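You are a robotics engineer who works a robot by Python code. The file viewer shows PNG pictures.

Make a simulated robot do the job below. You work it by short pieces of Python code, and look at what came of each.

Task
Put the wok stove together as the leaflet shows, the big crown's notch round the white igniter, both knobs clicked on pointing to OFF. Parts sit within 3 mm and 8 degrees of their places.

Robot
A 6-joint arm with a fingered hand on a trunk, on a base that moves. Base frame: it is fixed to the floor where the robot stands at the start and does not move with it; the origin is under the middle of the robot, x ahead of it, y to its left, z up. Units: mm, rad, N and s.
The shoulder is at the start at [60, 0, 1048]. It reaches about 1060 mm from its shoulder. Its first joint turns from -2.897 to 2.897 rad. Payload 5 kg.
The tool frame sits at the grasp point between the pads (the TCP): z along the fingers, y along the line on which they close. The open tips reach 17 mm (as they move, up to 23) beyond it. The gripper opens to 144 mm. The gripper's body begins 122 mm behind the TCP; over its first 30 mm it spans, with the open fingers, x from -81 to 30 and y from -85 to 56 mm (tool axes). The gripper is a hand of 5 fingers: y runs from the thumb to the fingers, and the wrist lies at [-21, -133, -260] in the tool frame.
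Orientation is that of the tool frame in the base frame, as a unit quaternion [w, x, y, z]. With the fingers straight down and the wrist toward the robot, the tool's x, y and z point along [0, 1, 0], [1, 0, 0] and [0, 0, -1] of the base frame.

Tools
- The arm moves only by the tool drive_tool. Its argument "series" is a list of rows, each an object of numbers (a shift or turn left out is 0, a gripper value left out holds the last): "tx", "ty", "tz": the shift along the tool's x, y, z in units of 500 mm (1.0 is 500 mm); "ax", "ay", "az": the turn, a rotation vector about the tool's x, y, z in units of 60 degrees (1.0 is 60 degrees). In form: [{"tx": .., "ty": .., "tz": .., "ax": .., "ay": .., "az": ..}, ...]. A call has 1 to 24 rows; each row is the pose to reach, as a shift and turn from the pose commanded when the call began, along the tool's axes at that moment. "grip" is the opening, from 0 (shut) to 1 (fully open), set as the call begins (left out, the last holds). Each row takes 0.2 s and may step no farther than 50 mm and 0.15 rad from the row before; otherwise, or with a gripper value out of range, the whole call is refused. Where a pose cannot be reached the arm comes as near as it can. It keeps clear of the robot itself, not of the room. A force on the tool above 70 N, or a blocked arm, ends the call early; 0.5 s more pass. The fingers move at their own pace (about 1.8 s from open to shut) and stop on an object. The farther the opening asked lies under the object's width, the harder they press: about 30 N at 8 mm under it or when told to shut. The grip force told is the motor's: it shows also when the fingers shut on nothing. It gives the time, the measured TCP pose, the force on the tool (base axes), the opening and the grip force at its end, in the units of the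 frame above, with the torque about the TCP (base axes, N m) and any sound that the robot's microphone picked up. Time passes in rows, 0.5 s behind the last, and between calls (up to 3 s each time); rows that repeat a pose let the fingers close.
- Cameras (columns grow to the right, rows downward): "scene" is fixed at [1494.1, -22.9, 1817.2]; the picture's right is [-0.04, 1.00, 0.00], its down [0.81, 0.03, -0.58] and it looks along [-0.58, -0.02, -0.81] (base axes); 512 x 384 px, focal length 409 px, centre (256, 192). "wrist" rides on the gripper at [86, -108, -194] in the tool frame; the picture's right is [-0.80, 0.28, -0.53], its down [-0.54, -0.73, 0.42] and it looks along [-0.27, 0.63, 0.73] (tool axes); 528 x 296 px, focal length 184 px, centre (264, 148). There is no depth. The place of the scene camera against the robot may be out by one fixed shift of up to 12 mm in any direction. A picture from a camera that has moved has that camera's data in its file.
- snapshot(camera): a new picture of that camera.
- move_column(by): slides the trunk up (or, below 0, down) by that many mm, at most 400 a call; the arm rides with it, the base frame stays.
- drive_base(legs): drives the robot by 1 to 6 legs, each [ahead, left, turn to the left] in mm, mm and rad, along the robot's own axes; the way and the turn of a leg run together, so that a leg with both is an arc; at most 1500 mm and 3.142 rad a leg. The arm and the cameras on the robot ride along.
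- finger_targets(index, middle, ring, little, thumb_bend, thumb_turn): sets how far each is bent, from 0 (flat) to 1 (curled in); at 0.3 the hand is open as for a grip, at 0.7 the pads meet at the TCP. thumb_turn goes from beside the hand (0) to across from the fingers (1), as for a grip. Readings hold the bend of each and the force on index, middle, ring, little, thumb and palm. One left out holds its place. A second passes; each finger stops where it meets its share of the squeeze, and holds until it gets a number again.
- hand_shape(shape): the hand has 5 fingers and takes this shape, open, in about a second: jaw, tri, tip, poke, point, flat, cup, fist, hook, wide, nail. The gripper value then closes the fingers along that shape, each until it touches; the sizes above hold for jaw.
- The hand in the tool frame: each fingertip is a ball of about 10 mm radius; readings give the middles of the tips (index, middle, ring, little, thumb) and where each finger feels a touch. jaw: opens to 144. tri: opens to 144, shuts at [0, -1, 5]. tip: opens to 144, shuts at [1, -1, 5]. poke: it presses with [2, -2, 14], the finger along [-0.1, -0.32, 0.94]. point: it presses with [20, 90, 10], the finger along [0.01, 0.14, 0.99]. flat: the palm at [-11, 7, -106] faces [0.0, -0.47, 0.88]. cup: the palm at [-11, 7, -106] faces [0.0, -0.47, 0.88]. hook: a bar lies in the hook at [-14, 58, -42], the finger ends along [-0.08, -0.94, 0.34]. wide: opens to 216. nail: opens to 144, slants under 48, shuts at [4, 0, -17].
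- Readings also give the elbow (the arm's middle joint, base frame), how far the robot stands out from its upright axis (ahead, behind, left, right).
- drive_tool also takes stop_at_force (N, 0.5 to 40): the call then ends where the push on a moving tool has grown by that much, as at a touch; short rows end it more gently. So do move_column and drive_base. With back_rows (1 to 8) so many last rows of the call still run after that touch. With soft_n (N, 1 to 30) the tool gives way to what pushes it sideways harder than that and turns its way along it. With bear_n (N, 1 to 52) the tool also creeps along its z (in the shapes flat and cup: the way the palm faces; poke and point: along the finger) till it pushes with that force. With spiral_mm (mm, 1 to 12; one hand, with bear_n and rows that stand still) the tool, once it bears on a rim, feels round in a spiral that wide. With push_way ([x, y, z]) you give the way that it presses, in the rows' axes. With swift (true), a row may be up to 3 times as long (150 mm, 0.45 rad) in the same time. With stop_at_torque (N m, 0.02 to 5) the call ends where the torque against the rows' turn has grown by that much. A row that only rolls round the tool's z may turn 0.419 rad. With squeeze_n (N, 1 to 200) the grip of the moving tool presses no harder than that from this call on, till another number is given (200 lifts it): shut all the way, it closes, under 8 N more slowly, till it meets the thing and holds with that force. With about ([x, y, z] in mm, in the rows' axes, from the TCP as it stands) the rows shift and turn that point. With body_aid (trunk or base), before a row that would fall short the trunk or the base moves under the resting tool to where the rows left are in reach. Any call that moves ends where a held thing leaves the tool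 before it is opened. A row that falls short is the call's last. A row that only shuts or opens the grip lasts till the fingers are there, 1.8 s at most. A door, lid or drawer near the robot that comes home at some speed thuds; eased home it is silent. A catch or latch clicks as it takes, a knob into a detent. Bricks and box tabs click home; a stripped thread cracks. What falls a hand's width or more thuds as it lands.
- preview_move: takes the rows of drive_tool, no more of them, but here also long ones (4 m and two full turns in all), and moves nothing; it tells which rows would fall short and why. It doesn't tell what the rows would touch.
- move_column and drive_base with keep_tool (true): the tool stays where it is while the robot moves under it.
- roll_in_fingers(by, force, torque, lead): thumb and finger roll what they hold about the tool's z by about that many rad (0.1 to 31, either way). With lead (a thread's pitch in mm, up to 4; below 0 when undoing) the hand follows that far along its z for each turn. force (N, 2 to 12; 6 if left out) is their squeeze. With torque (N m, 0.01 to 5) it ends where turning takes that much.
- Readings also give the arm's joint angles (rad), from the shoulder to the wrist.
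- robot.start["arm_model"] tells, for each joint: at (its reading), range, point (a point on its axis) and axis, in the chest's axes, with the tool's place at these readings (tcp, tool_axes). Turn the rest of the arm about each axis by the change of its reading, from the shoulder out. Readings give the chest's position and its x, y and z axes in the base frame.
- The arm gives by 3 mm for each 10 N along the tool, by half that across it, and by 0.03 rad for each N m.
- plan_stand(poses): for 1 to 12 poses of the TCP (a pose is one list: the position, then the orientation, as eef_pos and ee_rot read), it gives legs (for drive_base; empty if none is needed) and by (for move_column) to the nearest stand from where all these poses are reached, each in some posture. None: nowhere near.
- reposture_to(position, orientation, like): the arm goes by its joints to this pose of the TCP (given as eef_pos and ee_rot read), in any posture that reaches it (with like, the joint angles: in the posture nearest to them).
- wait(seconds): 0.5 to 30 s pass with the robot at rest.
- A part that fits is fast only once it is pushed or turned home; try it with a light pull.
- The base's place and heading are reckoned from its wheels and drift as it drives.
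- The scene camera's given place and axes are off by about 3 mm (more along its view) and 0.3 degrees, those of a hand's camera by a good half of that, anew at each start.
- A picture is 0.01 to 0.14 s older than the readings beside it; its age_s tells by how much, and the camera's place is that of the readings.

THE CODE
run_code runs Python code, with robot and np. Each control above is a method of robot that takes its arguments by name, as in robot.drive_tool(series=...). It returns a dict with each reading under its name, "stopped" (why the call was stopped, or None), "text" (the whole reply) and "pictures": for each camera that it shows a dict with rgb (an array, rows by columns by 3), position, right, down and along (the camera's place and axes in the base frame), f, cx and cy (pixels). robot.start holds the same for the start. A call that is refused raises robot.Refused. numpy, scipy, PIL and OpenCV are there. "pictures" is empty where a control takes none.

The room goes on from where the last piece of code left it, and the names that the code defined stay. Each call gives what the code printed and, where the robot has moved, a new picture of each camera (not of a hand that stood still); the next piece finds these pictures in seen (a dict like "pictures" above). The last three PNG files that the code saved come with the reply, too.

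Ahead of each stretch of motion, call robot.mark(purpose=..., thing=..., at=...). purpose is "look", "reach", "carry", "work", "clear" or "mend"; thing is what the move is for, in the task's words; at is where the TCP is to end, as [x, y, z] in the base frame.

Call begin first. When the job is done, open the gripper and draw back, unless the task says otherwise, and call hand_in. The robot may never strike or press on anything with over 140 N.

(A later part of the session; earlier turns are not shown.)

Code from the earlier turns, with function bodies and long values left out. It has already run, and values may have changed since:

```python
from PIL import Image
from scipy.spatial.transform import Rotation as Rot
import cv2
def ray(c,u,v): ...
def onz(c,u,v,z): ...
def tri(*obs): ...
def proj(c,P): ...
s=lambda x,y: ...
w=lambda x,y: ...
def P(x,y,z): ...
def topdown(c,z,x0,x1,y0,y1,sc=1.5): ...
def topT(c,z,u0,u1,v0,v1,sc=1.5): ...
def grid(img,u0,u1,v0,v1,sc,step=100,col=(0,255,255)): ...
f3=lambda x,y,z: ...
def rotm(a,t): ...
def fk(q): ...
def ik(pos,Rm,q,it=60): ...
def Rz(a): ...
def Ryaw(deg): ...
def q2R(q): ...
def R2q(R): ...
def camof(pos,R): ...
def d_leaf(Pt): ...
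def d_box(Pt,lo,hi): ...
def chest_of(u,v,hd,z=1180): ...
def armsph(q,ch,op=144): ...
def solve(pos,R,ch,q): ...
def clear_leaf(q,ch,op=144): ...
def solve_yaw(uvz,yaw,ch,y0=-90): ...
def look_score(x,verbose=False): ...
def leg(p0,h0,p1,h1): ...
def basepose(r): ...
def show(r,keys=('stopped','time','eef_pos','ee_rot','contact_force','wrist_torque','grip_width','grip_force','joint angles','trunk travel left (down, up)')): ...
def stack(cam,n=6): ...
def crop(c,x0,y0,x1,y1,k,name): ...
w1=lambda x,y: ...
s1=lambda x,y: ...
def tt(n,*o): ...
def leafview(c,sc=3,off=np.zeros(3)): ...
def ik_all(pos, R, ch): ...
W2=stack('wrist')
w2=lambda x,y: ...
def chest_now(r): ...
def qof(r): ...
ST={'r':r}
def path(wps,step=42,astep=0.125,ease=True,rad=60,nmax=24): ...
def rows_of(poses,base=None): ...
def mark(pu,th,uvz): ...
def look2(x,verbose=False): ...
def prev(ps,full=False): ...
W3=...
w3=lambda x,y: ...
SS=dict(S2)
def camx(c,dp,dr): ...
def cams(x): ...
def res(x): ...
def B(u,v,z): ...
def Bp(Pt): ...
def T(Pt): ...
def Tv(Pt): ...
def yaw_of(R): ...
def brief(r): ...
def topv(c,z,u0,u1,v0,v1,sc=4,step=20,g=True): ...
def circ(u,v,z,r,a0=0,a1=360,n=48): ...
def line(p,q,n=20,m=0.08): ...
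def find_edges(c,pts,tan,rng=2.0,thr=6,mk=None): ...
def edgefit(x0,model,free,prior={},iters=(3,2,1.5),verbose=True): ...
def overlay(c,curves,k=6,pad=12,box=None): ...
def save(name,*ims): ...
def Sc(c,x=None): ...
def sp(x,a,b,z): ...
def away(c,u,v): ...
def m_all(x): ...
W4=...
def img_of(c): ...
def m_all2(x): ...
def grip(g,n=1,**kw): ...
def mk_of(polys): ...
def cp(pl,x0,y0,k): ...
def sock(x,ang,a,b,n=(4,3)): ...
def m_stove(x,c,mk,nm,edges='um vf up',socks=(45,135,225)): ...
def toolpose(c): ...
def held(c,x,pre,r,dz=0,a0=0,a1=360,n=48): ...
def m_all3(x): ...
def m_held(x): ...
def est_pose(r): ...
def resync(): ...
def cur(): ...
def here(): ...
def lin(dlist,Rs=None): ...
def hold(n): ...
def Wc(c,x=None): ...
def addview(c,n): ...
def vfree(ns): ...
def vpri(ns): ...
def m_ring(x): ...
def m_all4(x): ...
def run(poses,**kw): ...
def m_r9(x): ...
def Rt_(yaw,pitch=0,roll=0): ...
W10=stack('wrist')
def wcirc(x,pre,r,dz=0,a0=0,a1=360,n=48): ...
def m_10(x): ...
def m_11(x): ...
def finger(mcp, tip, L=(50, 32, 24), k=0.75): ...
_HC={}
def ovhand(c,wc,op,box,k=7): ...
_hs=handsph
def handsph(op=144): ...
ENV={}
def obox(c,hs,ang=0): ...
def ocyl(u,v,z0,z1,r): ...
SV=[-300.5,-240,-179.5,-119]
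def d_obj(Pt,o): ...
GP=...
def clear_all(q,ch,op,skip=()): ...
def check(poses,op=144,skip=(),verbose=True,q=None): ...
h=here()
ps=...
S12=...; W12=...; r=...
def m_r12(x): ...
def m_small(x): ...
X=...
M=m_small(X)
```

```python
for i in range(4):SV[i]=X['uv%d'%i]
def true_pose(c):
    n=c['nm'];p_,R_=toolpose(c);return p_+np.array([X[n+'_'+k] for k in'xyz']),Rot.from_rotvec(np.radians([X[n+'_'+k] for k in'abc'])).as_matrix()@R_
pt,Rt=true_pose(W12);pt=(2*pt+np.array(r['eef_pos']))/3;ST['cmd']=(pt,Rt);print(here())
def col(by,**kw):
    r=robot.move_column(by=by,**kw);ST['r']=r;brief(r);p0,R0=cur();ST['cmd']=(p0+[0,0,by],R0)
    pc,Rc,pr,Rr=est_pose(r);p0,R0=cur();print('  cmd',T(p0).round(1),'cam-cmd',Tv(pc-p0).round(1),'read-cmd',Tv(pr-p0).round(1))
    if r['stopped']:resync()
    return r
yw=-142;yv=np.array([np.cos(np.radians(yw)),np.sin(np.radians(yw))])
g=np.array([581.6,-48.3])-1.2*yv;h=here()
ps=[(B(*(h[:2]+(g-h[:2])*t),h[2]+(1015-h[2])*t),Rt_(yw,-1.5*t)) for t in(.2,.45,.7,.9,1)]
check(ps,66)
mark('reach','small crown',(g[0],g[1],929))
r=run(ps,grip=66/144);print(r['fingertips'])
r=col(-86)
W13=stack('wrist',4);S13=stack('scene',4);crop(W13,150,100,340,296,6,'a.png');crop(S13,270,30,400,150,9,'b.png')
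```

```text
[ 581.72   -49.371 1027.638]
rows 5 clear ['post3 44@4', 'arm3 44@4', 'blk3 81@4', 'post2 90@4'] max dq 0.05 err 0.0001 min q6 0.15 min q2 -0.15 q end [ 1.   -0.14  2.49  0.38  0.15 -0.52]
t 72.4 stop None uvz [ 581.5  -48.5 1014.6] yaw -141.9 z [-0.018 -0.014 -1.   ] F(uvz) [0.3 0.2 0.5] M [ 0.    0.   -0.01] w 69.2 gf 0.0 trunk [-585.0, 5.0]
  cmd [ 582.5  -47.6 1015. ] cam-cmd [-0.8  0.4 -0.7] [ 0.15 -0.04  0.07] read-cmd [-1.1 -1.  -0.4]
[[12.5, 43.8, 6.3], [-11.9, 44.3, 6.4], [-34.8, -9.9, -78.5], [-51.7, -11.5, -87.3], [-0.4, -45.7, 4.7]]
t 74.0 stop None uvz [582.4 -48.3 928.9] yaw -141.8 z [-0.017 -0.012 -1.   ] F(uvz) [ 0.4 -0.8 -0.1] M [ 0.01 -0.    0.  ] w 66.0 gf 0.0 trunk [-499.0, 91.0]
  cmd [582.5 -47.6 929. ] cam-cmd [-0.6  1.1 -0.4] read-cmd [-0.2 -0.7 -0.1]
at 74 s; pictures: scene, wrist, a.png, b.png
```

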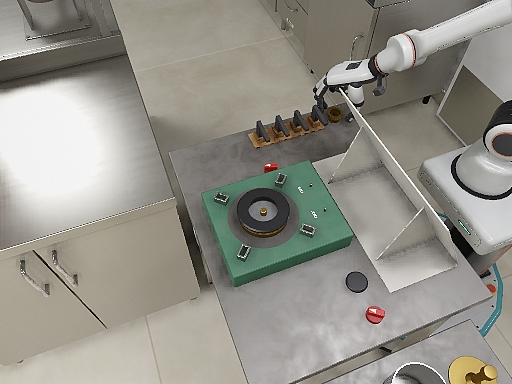

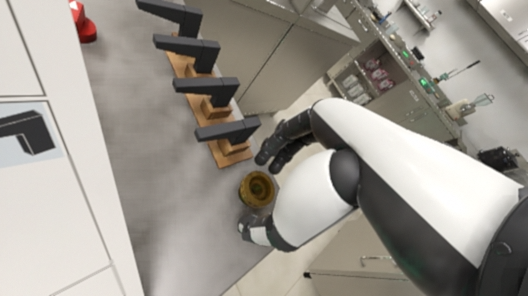

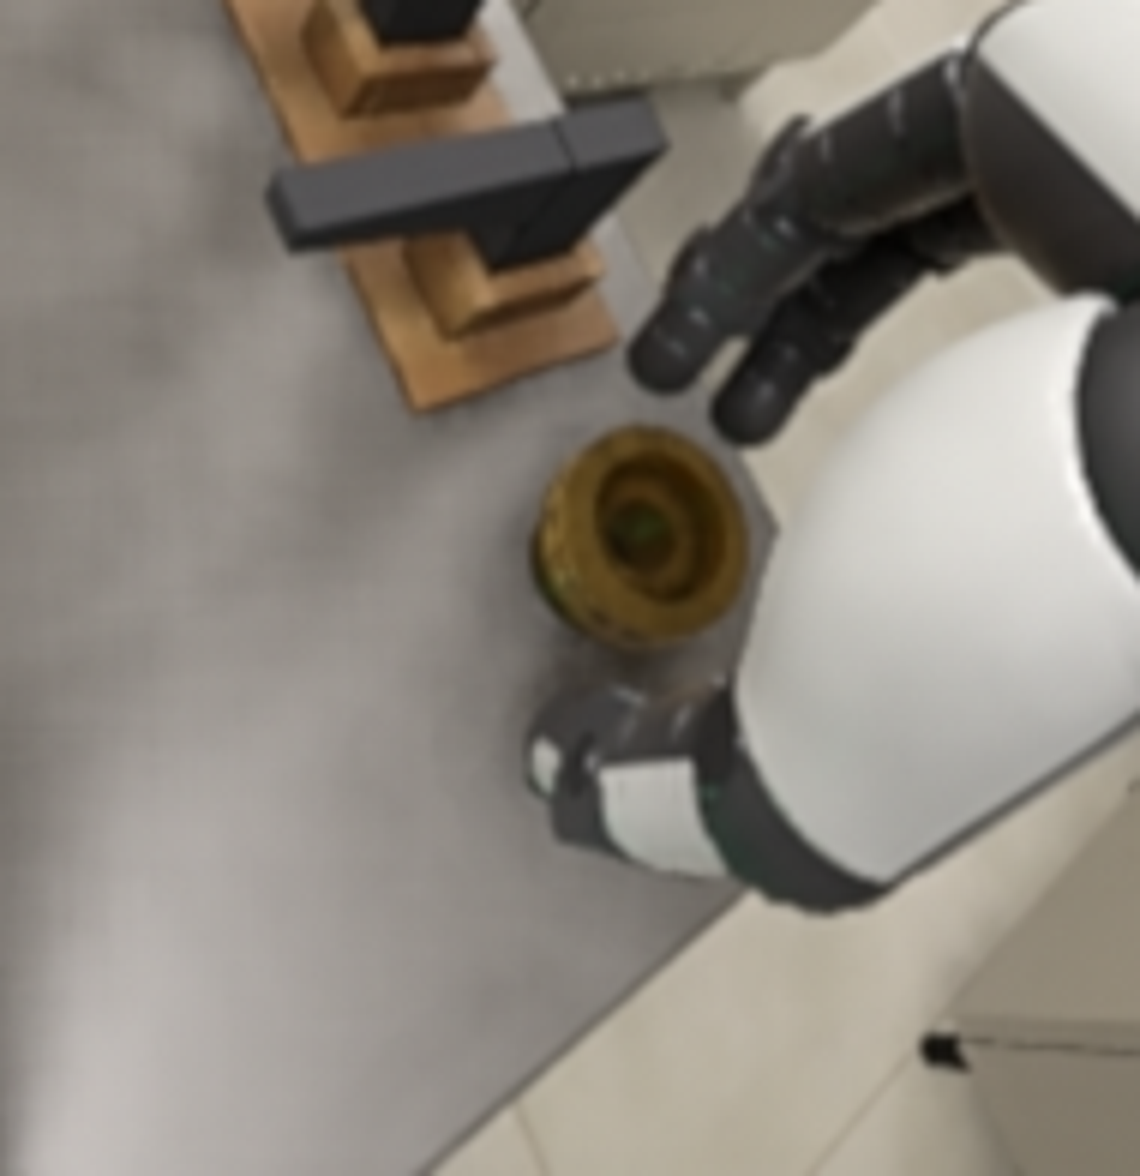

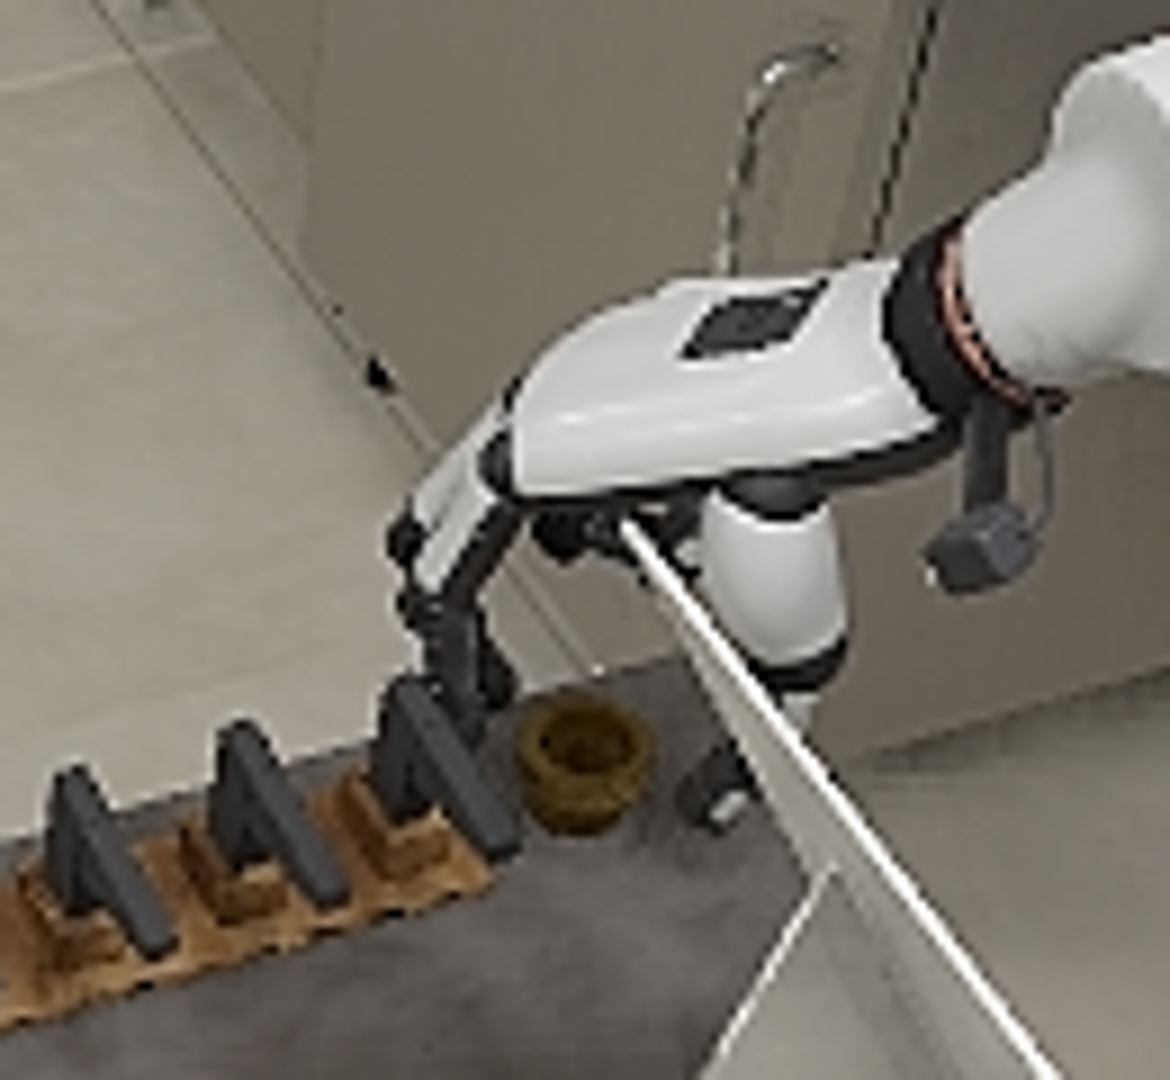

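```python
r=grip(0.0,squeeze_n=10)
```

```text
t 75.9 stop None uvz [582.4 -48.2 928.7] yaw -141.8 z [-0.017 -0.012 -1.   ] F(uvz) [-0.2  0.2  0.4] M [-0.    0.02 -0.02] w 37.5 gf 7.4 trunk [-499.0, 91.0]
   ['mean force: [-0.02, -0.05, 0.08]', 'touch: [[8.3, 20.2, 6.6], [-9.5, 19.9, 6.2], -, -, [0.0, -24.0, 5.5]]']
  tips [[13.2, 27.7, 6.9], [-11.7, 27.6, 4.9], [-34.9, -9.9, -84.9], [-49.8, -11.1, -93.6], [-0.2, -31.3, 4.2]] ff [3.6, 3.3, 0.1, 0.0, 7.2, 0.1]
at 76 s; pictures: scene, wrist
```

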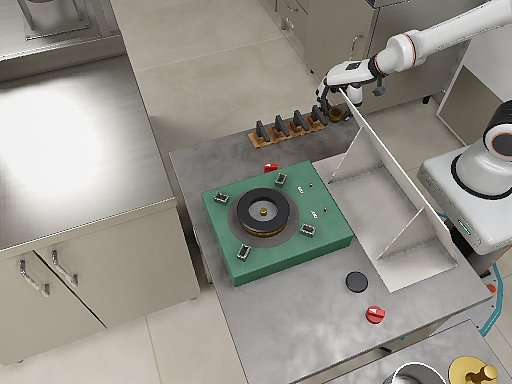

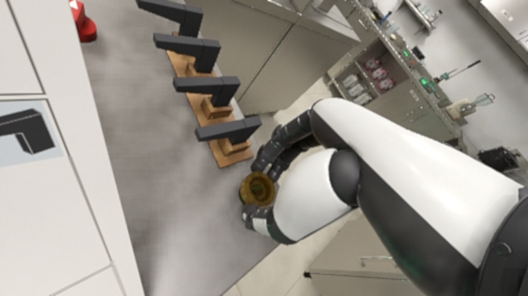

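```python
mark('carry','small crown',(875.5,-407.3,1016))
r=col(86);print(r['finger forces'],r.get('touch'))
if r['grip_width']>30 and not r['stopped']:
    yw=-30;yv=np.array([np.cos(np.radians(yw)),np.sin(np.radians(yw))]);g=np.array([875.5,-407.3])+1*yv
    ps=path([((590,-105,1060),Rt_(-130,-1.5)),((670,-305,1072),Rt_(-85,-1.5)),((840,-400,1062),Rt_(-38,-1.5)),((g[0],g[1],1040),Rt_(yw,-1.5))],rad=45)
    check(ps,46)
    if prev(ps):
        r=run(ps);print(r['fingertips'],r['finger forces'])
        W14=stack('wrist');S14=stack('scene',6)
        crop(W14,60,60,380,296,5,'a.png');crop(S14,180,120,380,300,7,'b.png')
```

```text
t 77.5 stop None uvz [ 581.2  -48.6 1012.3] yaw -141.8 z [-0.017 -0.012 -1.   ] F(uvz) [ 0.  -0.2 -0.9] M [-0.05  0.02  0.03] w 37.6 gf 10.3 trunk [-585.0, 5.0]
   ['touch: [[9.1, 20.2, 5.9], [-8.2, 20.3, 6.7], -, -, [-0.2, -24.1, 5.2]]']
  cmd [ 582.5  -47.6 1015. ] cam-cmd [-1.5  0.7 -1.9] read-cmd [-1.3 -1.1 -2.7]
[5.4, 4.3, 0.0, 0.1, 9.4, 0.1] [[9.1, 20.2, 5.9], [-8.2, 20.3, 6.7], None, None, [-0.2, -24.1, 5.2]]
rows 17 clear ['burner 22@16', 'leaf 41@5', 'post3 49@0', 'arm3 49@0'] max dq 0.15 err 0.0001 min q6 0.21 min q2 -0.14 q end [ 0.33  0.59  1.45  0.4   1.28 -2.09]
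every row is in reach
t 82.0 stop None uvz [ 876.  -408.1 1040.5] yaw -30.1 z [ 0.026 -0.015 -1.   ] F(uvz) [-0.1  0.4 -1.8] M [ 0.01 -0.05  0.01] w 36.2 gf 9.9 trunk [-585.0, 5.0]
   ['touch: [[9.3, 20.2, 6.1], [-9.2, 19.3, 6.5], -, -, [1.2, -24.0, 4.7]]']
  cmd [ 876.4 -407.8 1040. ] cam-cmd [-0.8  0.8  1.2] [-0.1  -0.22 -0.06] read-cmd [-0.4 -0.3  0.5]
[[12.2, 27.1, 6.1], [-11.7, 27.6, 4.9], [-35.9, -6.4, -92.9], [-52.5, -7.7, -100.1], [1.0, -32.1, 3.8]] [5.3, 4.2, 0.0, 0.0, 9.2, 0.0]
at 82 s; pictures: scene, wrist, a.png, b.png
```

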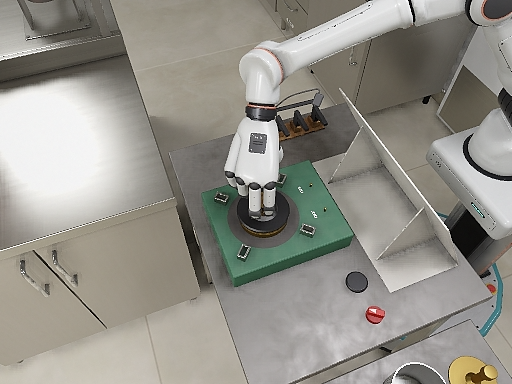

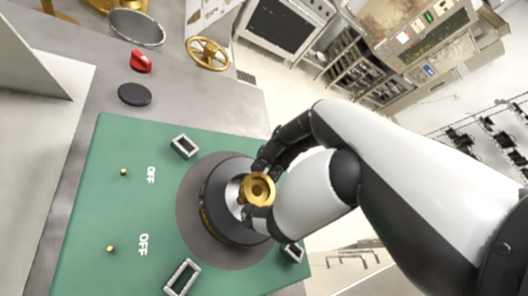

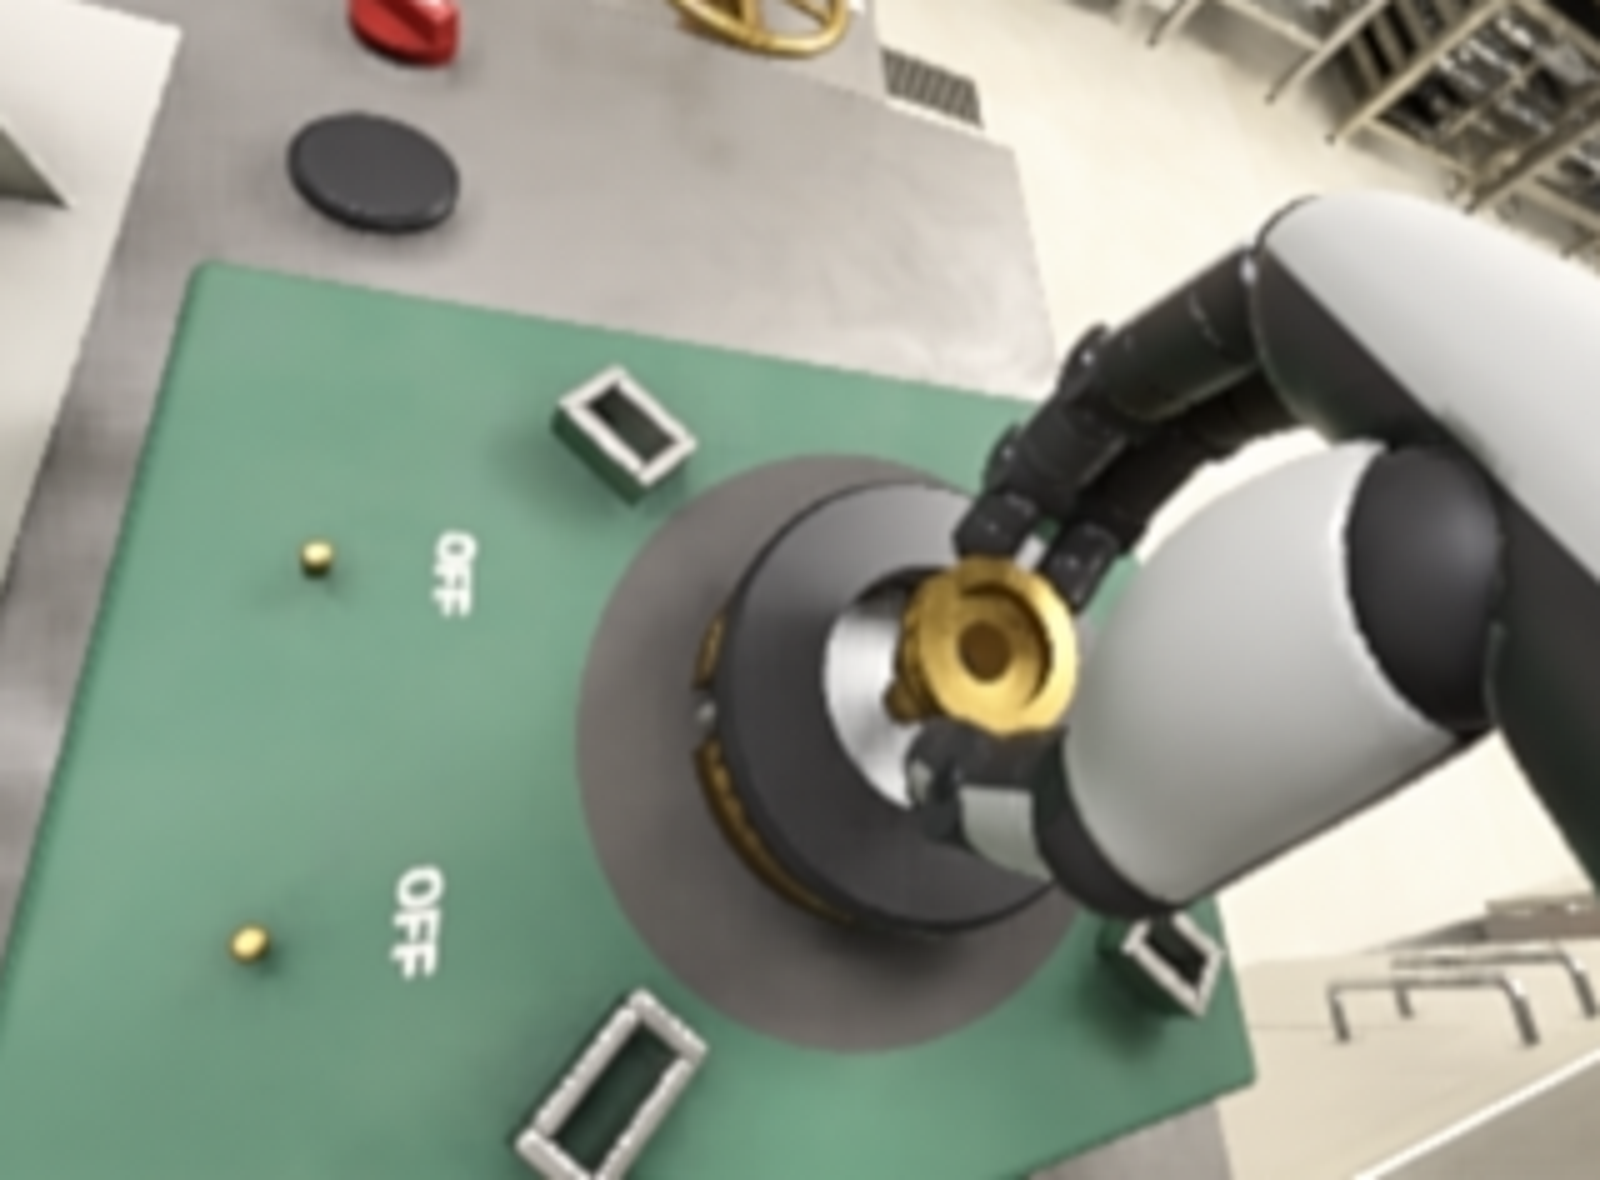

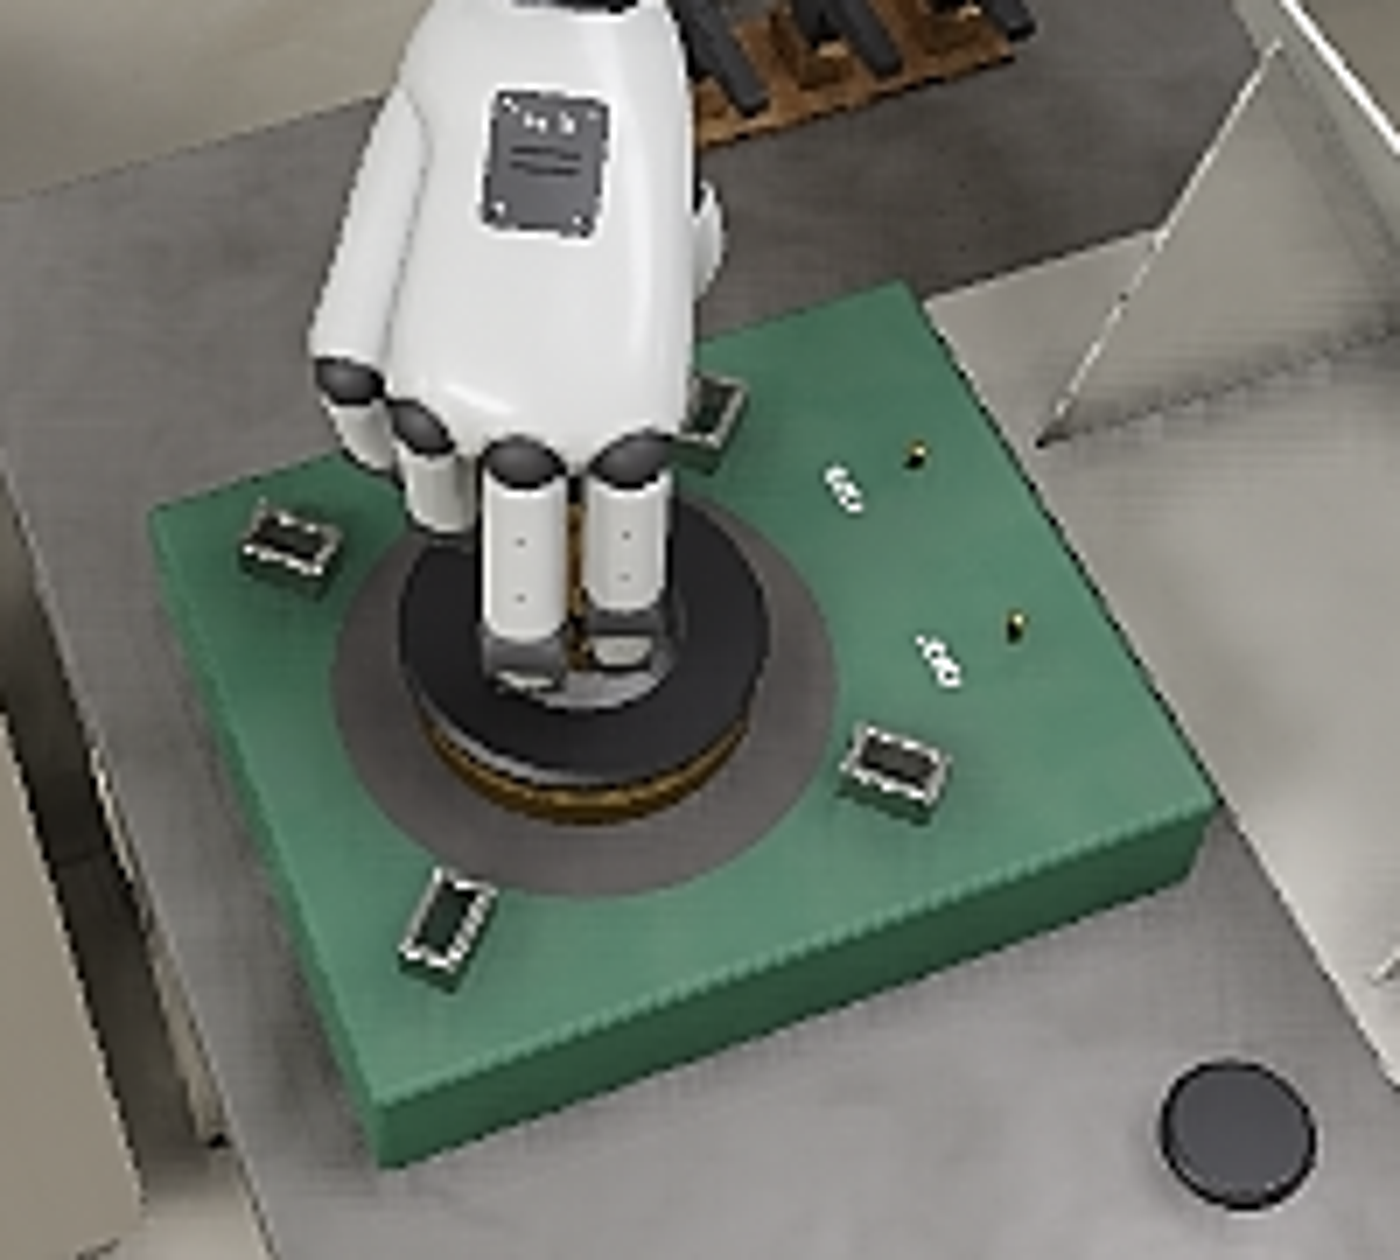

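```python
addview(W14,'L');addview(W13,'M')
hand14=cp([(950,545),(1000,430),(1090,325),(1250,240),(1300,190),(1400,190),(2400,600),(2400,1180),(1600,1180),(1490,740),(1170,910),(1110,920),(1050,880),(920,835),(900,770),(930,725),(1010,735),(1060,720),(1085,660),(1075,605),(1040,570),(990,555)],60,60,5)
sm14=cp([(885,690),(910,590),(960,555),(1080,600),(1060,720),(920,730)],60,60,5)
bur14=cp([(690,700),(730,590),(820,500),(900,475),(1150,565),(1060,890),(950,940),(820,920),(720,820)],60,60,5)
mk14=mk_of([hand14,bur14]);mk14h=mk_of([hand14]);mk14r=mk_of([hand14,sm14])
X.update(Pu=875.5,Pv=-407.3,Pz=1039.5,Pa=0,Pb=0,Qu=875.6,Qv=-407.4,Qz=1003,Qa=0,Qb=0)
def m_14(x):
    G=Wc(W14,x);a=away(G,x['Pu'],x['Pv']);S=Sc(S12,x);b=away(S,x['Qu'],x['Qv'])
    L=m_stove(x,G,mk14,'L',edges='',socks=(45,135))
    L+=[('o',G,wcirc(x,'P',x['mro'],0,a-100,a+100,30),mk14h+1.5),('i',G,wcirc(x,'P',x['mri'],0,a-100,a+100,24),mk14h+2),('h',G,wcirc(x,'P',x['mrh'],x['mzh']-x['mz'],n=16),None)]
    L+=[('ro',G,wcirc(x,'Q',x['rro'],0,a-90,a+90,40),mk14r),('ri',G,wcirc(x,'Q',x['rri'],0,a+100,a+260,24),mk14r),('rob',G,wcirc(x,'Q',x['rro'],-x['rt'],a+95,a+265,30),mk14r)]
    L+=[('So',S,wcirc(x,'Q',x['rro'],0,b-90,b+90,30),None),('Si',S,wcirc(x,'Q',x['rri'],0,b+85,b+275,20),None)]
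    return L
X=edgefit(X,m_14,['Pu','Pv','Pz','Pa','Pb','Qu','Qv','Qz','Qa','Qb']+vfree('L'),dict(vpri('L'),Qa=(0,2),Qb=(0,2),Pa=(0,2),Pb=(0,2)),iters=(3,2,1.5))
print(T(true_pose(W14)[0]))
save('a.png',overlay(Wc(W14),[m[2] for m in m_14(X) if m[0][0]!='S'],9,box=(160,130,300,280)))
def m_13(x):
    G=Wc(W13,x);a=away(G,x['Nu'],x['Nv'])
    return [('o',G,wcirc(x,'N',x['mro'],0,a-100,a+100,30),None),('i',G,wcirc(x,'N',x['mri'],0,a-100,a+100,24),None),('h',G,wcirc(x,'N',x['mrh'],x['mzh']-x['mz'],n=16),None)]
X.update(Nu=581.6,Nv=-48.3,Nz=927.7,Na=0,Nb=0)
X=edgefit(X,m_13,['Nu','Nv','Nz'],{},iters=(2,1.5));print(T(toolpose(W13)[0]))
```

```text
Pu=875.26(0.33)  Pv=-403.53(0.67)  Pz=1040.76(0.95)  Pa=-2.23(1.26)  Pb=-1.10(1.10)  Qu=875.13(0.15)  Qv=-408.00(0.12)  Qz=1001.18(0.26)  Qa=-0.17(0.46)  Qb=1.08(0.34)  L_x=-0.48(0.33)  L_y=-0.07(0.27)  L_z=0.28(0.24)  L_a=-0.00(0.06)  L_b=-0.04(0.07)  L_c=0.00(0.04)
Ldisc:34 -0.06/0.12  Lko45:13 -0.01/0.14  Lki45:14 0.07/0.06  Lko135:8 -0.23/0.16  Lki135:13 0.10/0.14  o:22 -0.15/0.29  i:24 0.08/0.14  h:16 0.17/0.10  ro:9 0.40/0.42  ri:17 0.02/0.37  rob:18 -0.16/0.50  So:30 0.06/0.19  Si:20 0.09/0.24
[ 875.093 -406.901 1041.502]
Nu=582.02(0.91)  Nv=-48.87(0.10)  Nz=925.53(1.02)
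o:28 -0.01/0.07  i:6 0.06/0.11  h:0 0.00/0.00
[581.93  -46.454 928.63 ]
at 82 s; pictures: a.png
```

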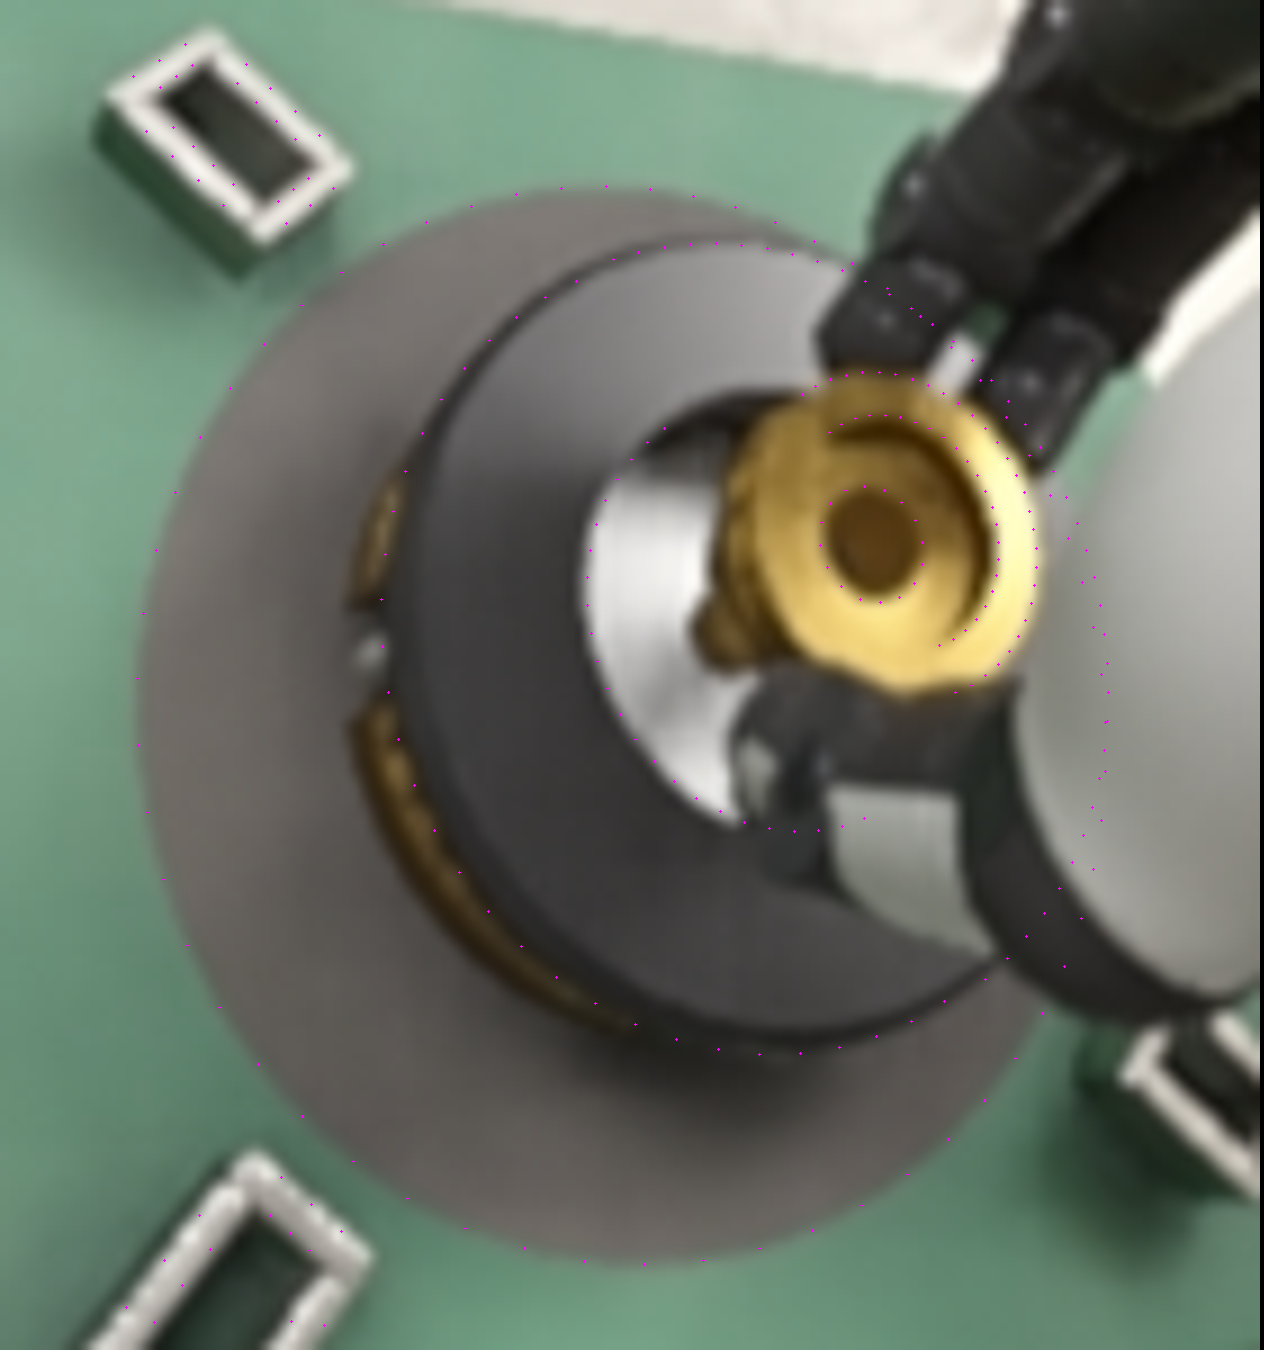

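```python
def ovtips(c,tips,box,k=12,rr=8.0):
    p_,Rt=true_pose(c);G=Wc(c);Pw=np.array(tips)@Rt.T+p_;uv=proj(G,Pw);dd=(Pw-G['position'])@G['along']
    x0,y0,x1,y1=box;a_=np.asarray(c['f32'])[y0:y1,x0:x1];a_=(255*(a_/255)**0.6).astype(np.uint8)
    im=np.array(Image.fromarray(a_).resize(((x1-x0)*k,(y1-y0)*k),Image.BICUBIC))
    for a,z in zip(uv,dd):
        cv2.circle(im,(int((a[0]-x0)*k),int((a[1]-y0)*k)),int(rr*184.5/z*k),(255,0,255),1);cv2.circle(im,(int((a[0]-x0)*k),int((a[1]-y0)*k)),2,(255,0,255),-1)
    return im
save('a.png',ovtips(W13,[[12.5,43.8,6.3],[-11.9,44.3,6.4],[-0.4,-45.7,4.7]],(230,140,300,240)),ovtips(W14,[[12.2,27.1,6.1],[-11.7,27.6,4.9],[1,-32.1,3.8]],(230,140,300,240)))
```

```text
at 82 s; pictures: a.png
```

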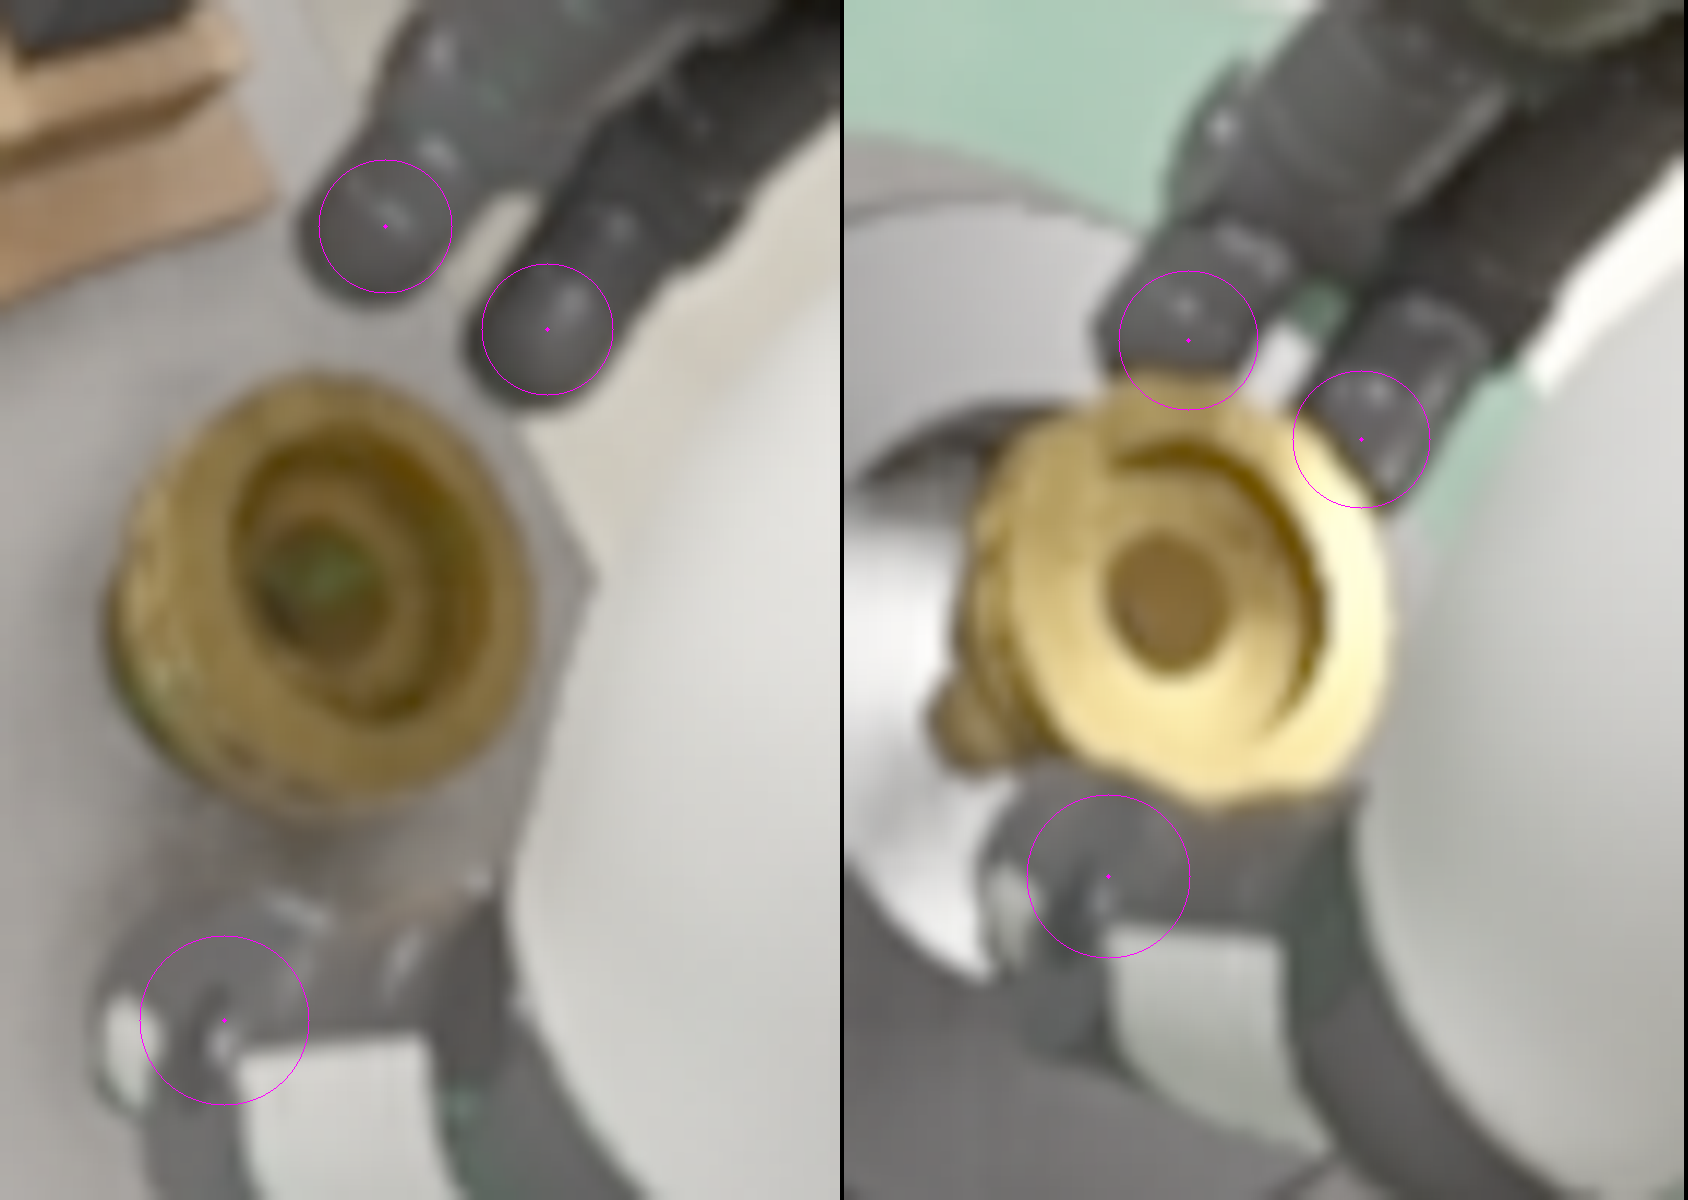

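```python
d=np.array([0,-2.1])
dl=[(d[0]*.7,d[1]*.7,-3)]+[(d[0],d[1],-z) for z in (7,11,14,16.5,19,21,23,25,27,29,31,33)]
z0=here()[2]
r=run(lin(dl),stop_at_force=3);print(r['fingertips'],r['finger forces'],'down',1041-here()[2])
W15=stack('wrist');crop(W15,170,130,320,270,8,'a.png')
```

```text
t 83.9 stop stopped in row 7: the force on the tool changed by as much as was asked; the commanded pose now lies on the row's line, as far along as the tool got uvz [ 874.4 -408.2 1023.7] yaw -30.1 z [ 0.023 -0.014 -1.   ] F(uvz) [-0.3 -1.5 -0.4] M [0.04 0.05 0.01] w 36.8 gf 9.8 trunk [-585.0, 5.0]
   ['touch: [[8.6, 20.0, 5.5], [-10.4, 18.6, 6.5], -, -, [0.3, -25.0, 6.9]]', "stopped in row 7: the force on the tool changed by as much as was asked; the commanded pose now lies on the row's line, as far along as the tool got"]
  cmd [ 876.4 -409.9 1007. ] cam-cmd [-1.8  1.4 16.7] [ 0.04 -0.1  -0.08] read-cmd [-1.9  1.7 16.7]
[[12.2, 27.1, 6.1], [-11.7, 27.6, 4.9], [-35.9, -6.4, -92.9], [-52.5, -7.7, -100.1], [1.0, -32.1, 3.8]] [5.2, 4.6, 0.1, 0.0, 10.7, 0.0] down 17.29930892764196
at 84 s; pictures: scene, wrist, a.png
```

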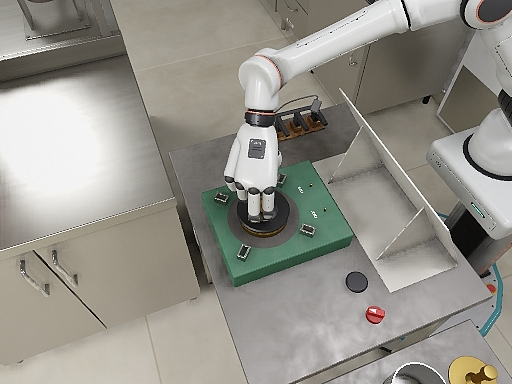

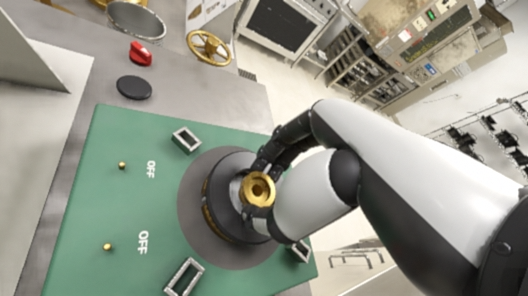

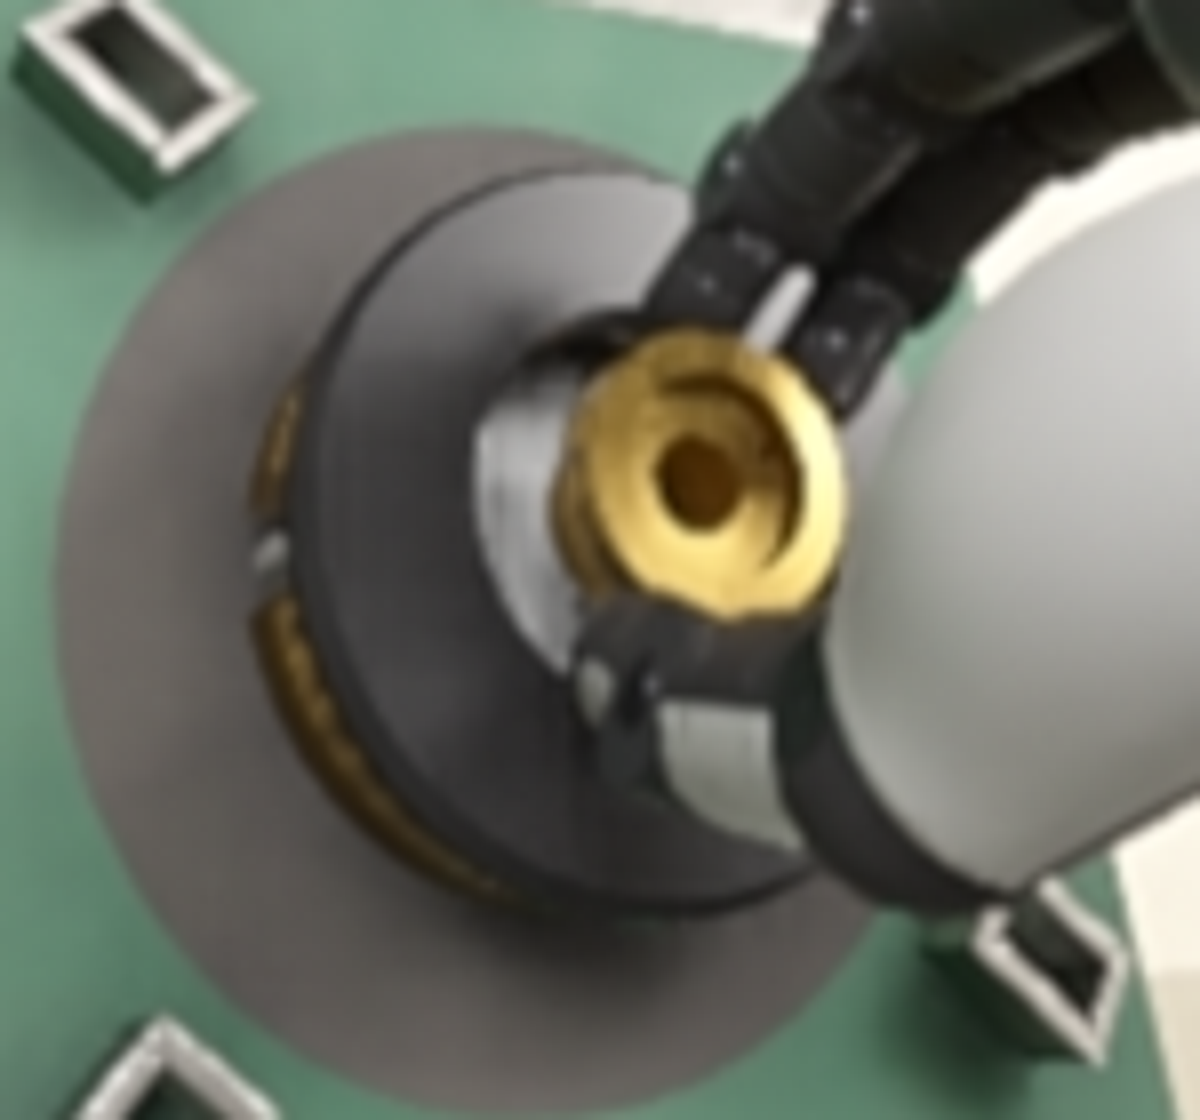

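```python
addview(W15,'N')
X.update(Pu=875.5,Pv=-406,Pz=1022,Pa=0,Pb=0)
def m_15(x):
    G=Wc(W15,x);a=away(G,x['Pu'],x['Pv'])
    L=m_stove(x,G,mk14,'L',edges='',socks=(45,135))
    L+=[('o',G,wcirc(x,'P',x['mro'],0,a-100,a+100,30),mk14h+1.5),('i',G,wcirc(x,'P',x['mri'],0,a-100,a+100,24),mk14h+2),('h',G,wcirc(x,'P',x['mrh'],x['mzh']-x['mz'],n=16),None)]
    return L
X=edgefit(X,m_15,['Pu','Pv','Pz','Pa','Pb']+vfree('N'),dict(vpri('N'),Pa=(0,4),Pb=(0,4)),iters=(3,2,1.5))
print(T(true_pose(W15)[0]))
def big(c,box,k=14,gam=0.7):
    x0,y0,x1,y1=box;a_=np.asarray(c['f32'])[y0:y1,x0:x1];a_=(255*(a_/255)**gam).astype(np.uint8)
    return np.array(Image.fromarray(a_).resize(((x1-x0)*k,(y1-y0)*k),Image.BICUBIC))
G=Wc(W15)
extra=[wcirc(X,'P',17,-27.3),wcirc(X,'P',23,-12.5),circ(X['bu'],X['bv'],996.3,7,n=16)]
save('a.png',overlay(G,[m[2] for m in m_15(X)[-3:]]+extra,14,box=(230,162,285,217)),big(W14,(230,162,285,217)))
```

```text
Pu=874.46(0.35)  Pv=-406.02(0.66)  Pz=1023.26(0.97)  Pa=-1.58(1.25)  Pb=-1.21(1.12)  N_x=-0.33(0.32)  N_y=-0.06(0.27)  N_z=0.97(0.25)  N_a=-0.02(0.06)  N_b=-0.05(0.07)  N_c=-0.02(0.04)
Ldisc:37 -0.02/0.24  Lko45:14 -0.03/0.15  Lki45:14 0.05/0.12  Lko135:7 -0.22/0.15  Lki135:12 0.05/0.18  o:22 -0.07/0.11  i:24 0.06/0.17  h:14 0.12/0.13
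[ 874.268 -408.379 1024.674]
at 84 s; pictures: a.png
```

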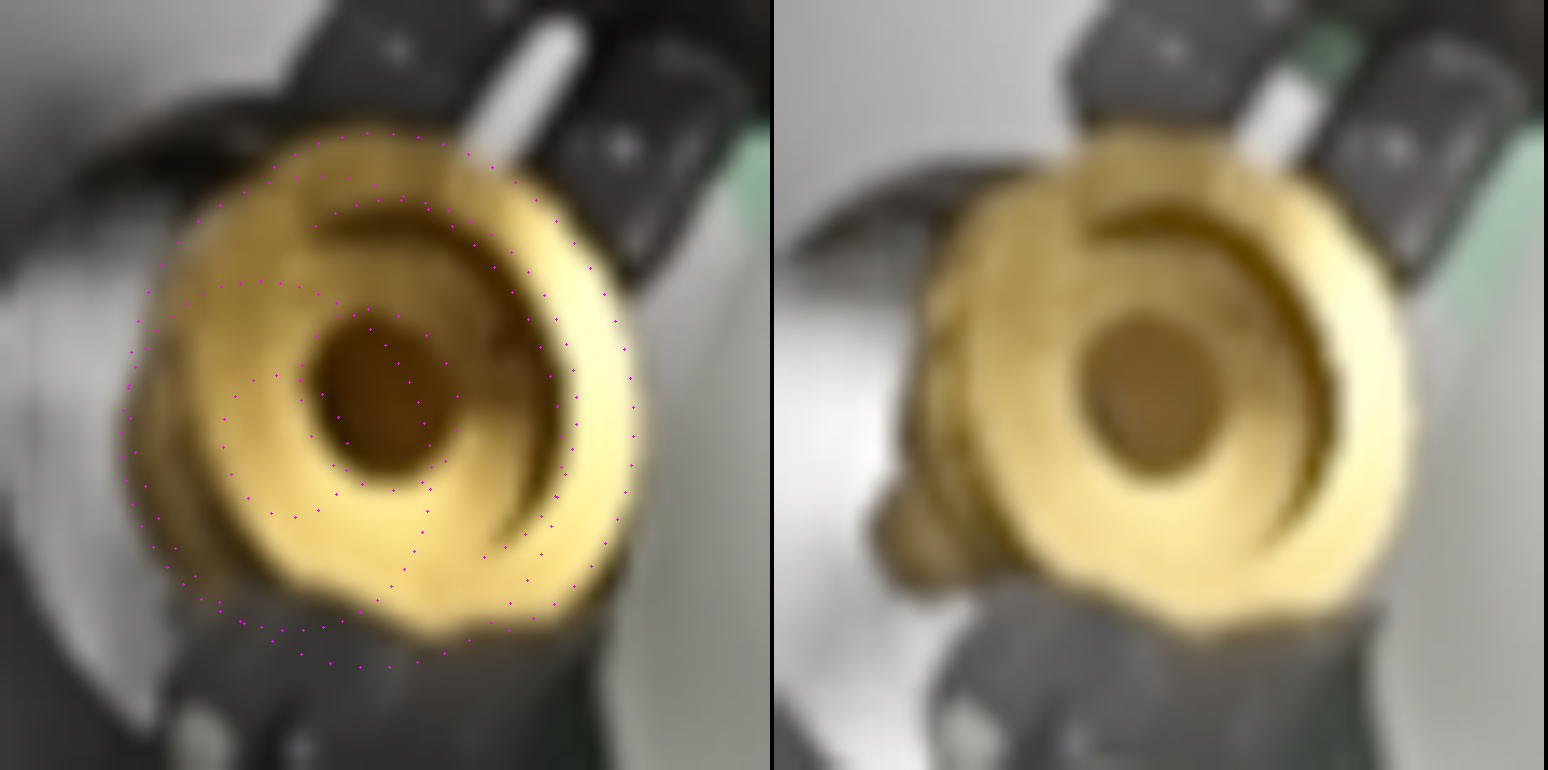

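```python
d=np.array([0.9,-1.3])
dl=[(d[0]*.7,d[1]*.7,0.2),(d[0],d[1],0)]+[(d[0],d[1],-z) for z in (1,2.5,4,5.5,7,8.5,10,11.5,13)]
r=run(lin(dl),stop_at_force=3);print(r['fingertips'],r['finger forces'])
W15=stack('wrist');crop(W15,170,130,320,270,8,'a.png')
```

```text
t 85.3 stop stopped in row 5: the force on the tool changed by as much as was asked; the commanded pose now lies on the row's line, as far along as the tool got uvz [ 876.  -410.9 1023.4] yaw -30.2 z [ 0.025 -0.013 -1.   ] F(uvz) [ 0.2  1.1 -0.2] M [0.05 0.06 0.  ] w 36.9 gf 10.3 trunk [-585.0, 5.0]
   ['touch: [[8.7, 21.2, 6.4], [-9.9, 19.1, 5.4], -, -, [1.1, -25.5, 5.9]]', "stopped in row 5: the force on the tool changed by as much as was asked; the commanded pose now lies on the row's line, as far along as the tool got"]
  cmd [ 875.4 -409.7 1010.7] cam-cmd [-0.3  0.1 13.4] [-0.02 -0.   -0.05] read-cmd [ 0.6 -1.2 12.7]
[[12.2, 27.1, 6.1], [-11.7, 27.6, 4.9], [-35.9, -6.4, -92.9], [-52.5, -7.7, -100.1], [1.0, -32.1, 3.8]] [4.7, 3.9, 0.0, 0.0, 11.1, 0.1]
at 85 s; pictures: scene, wrist, a.png
```

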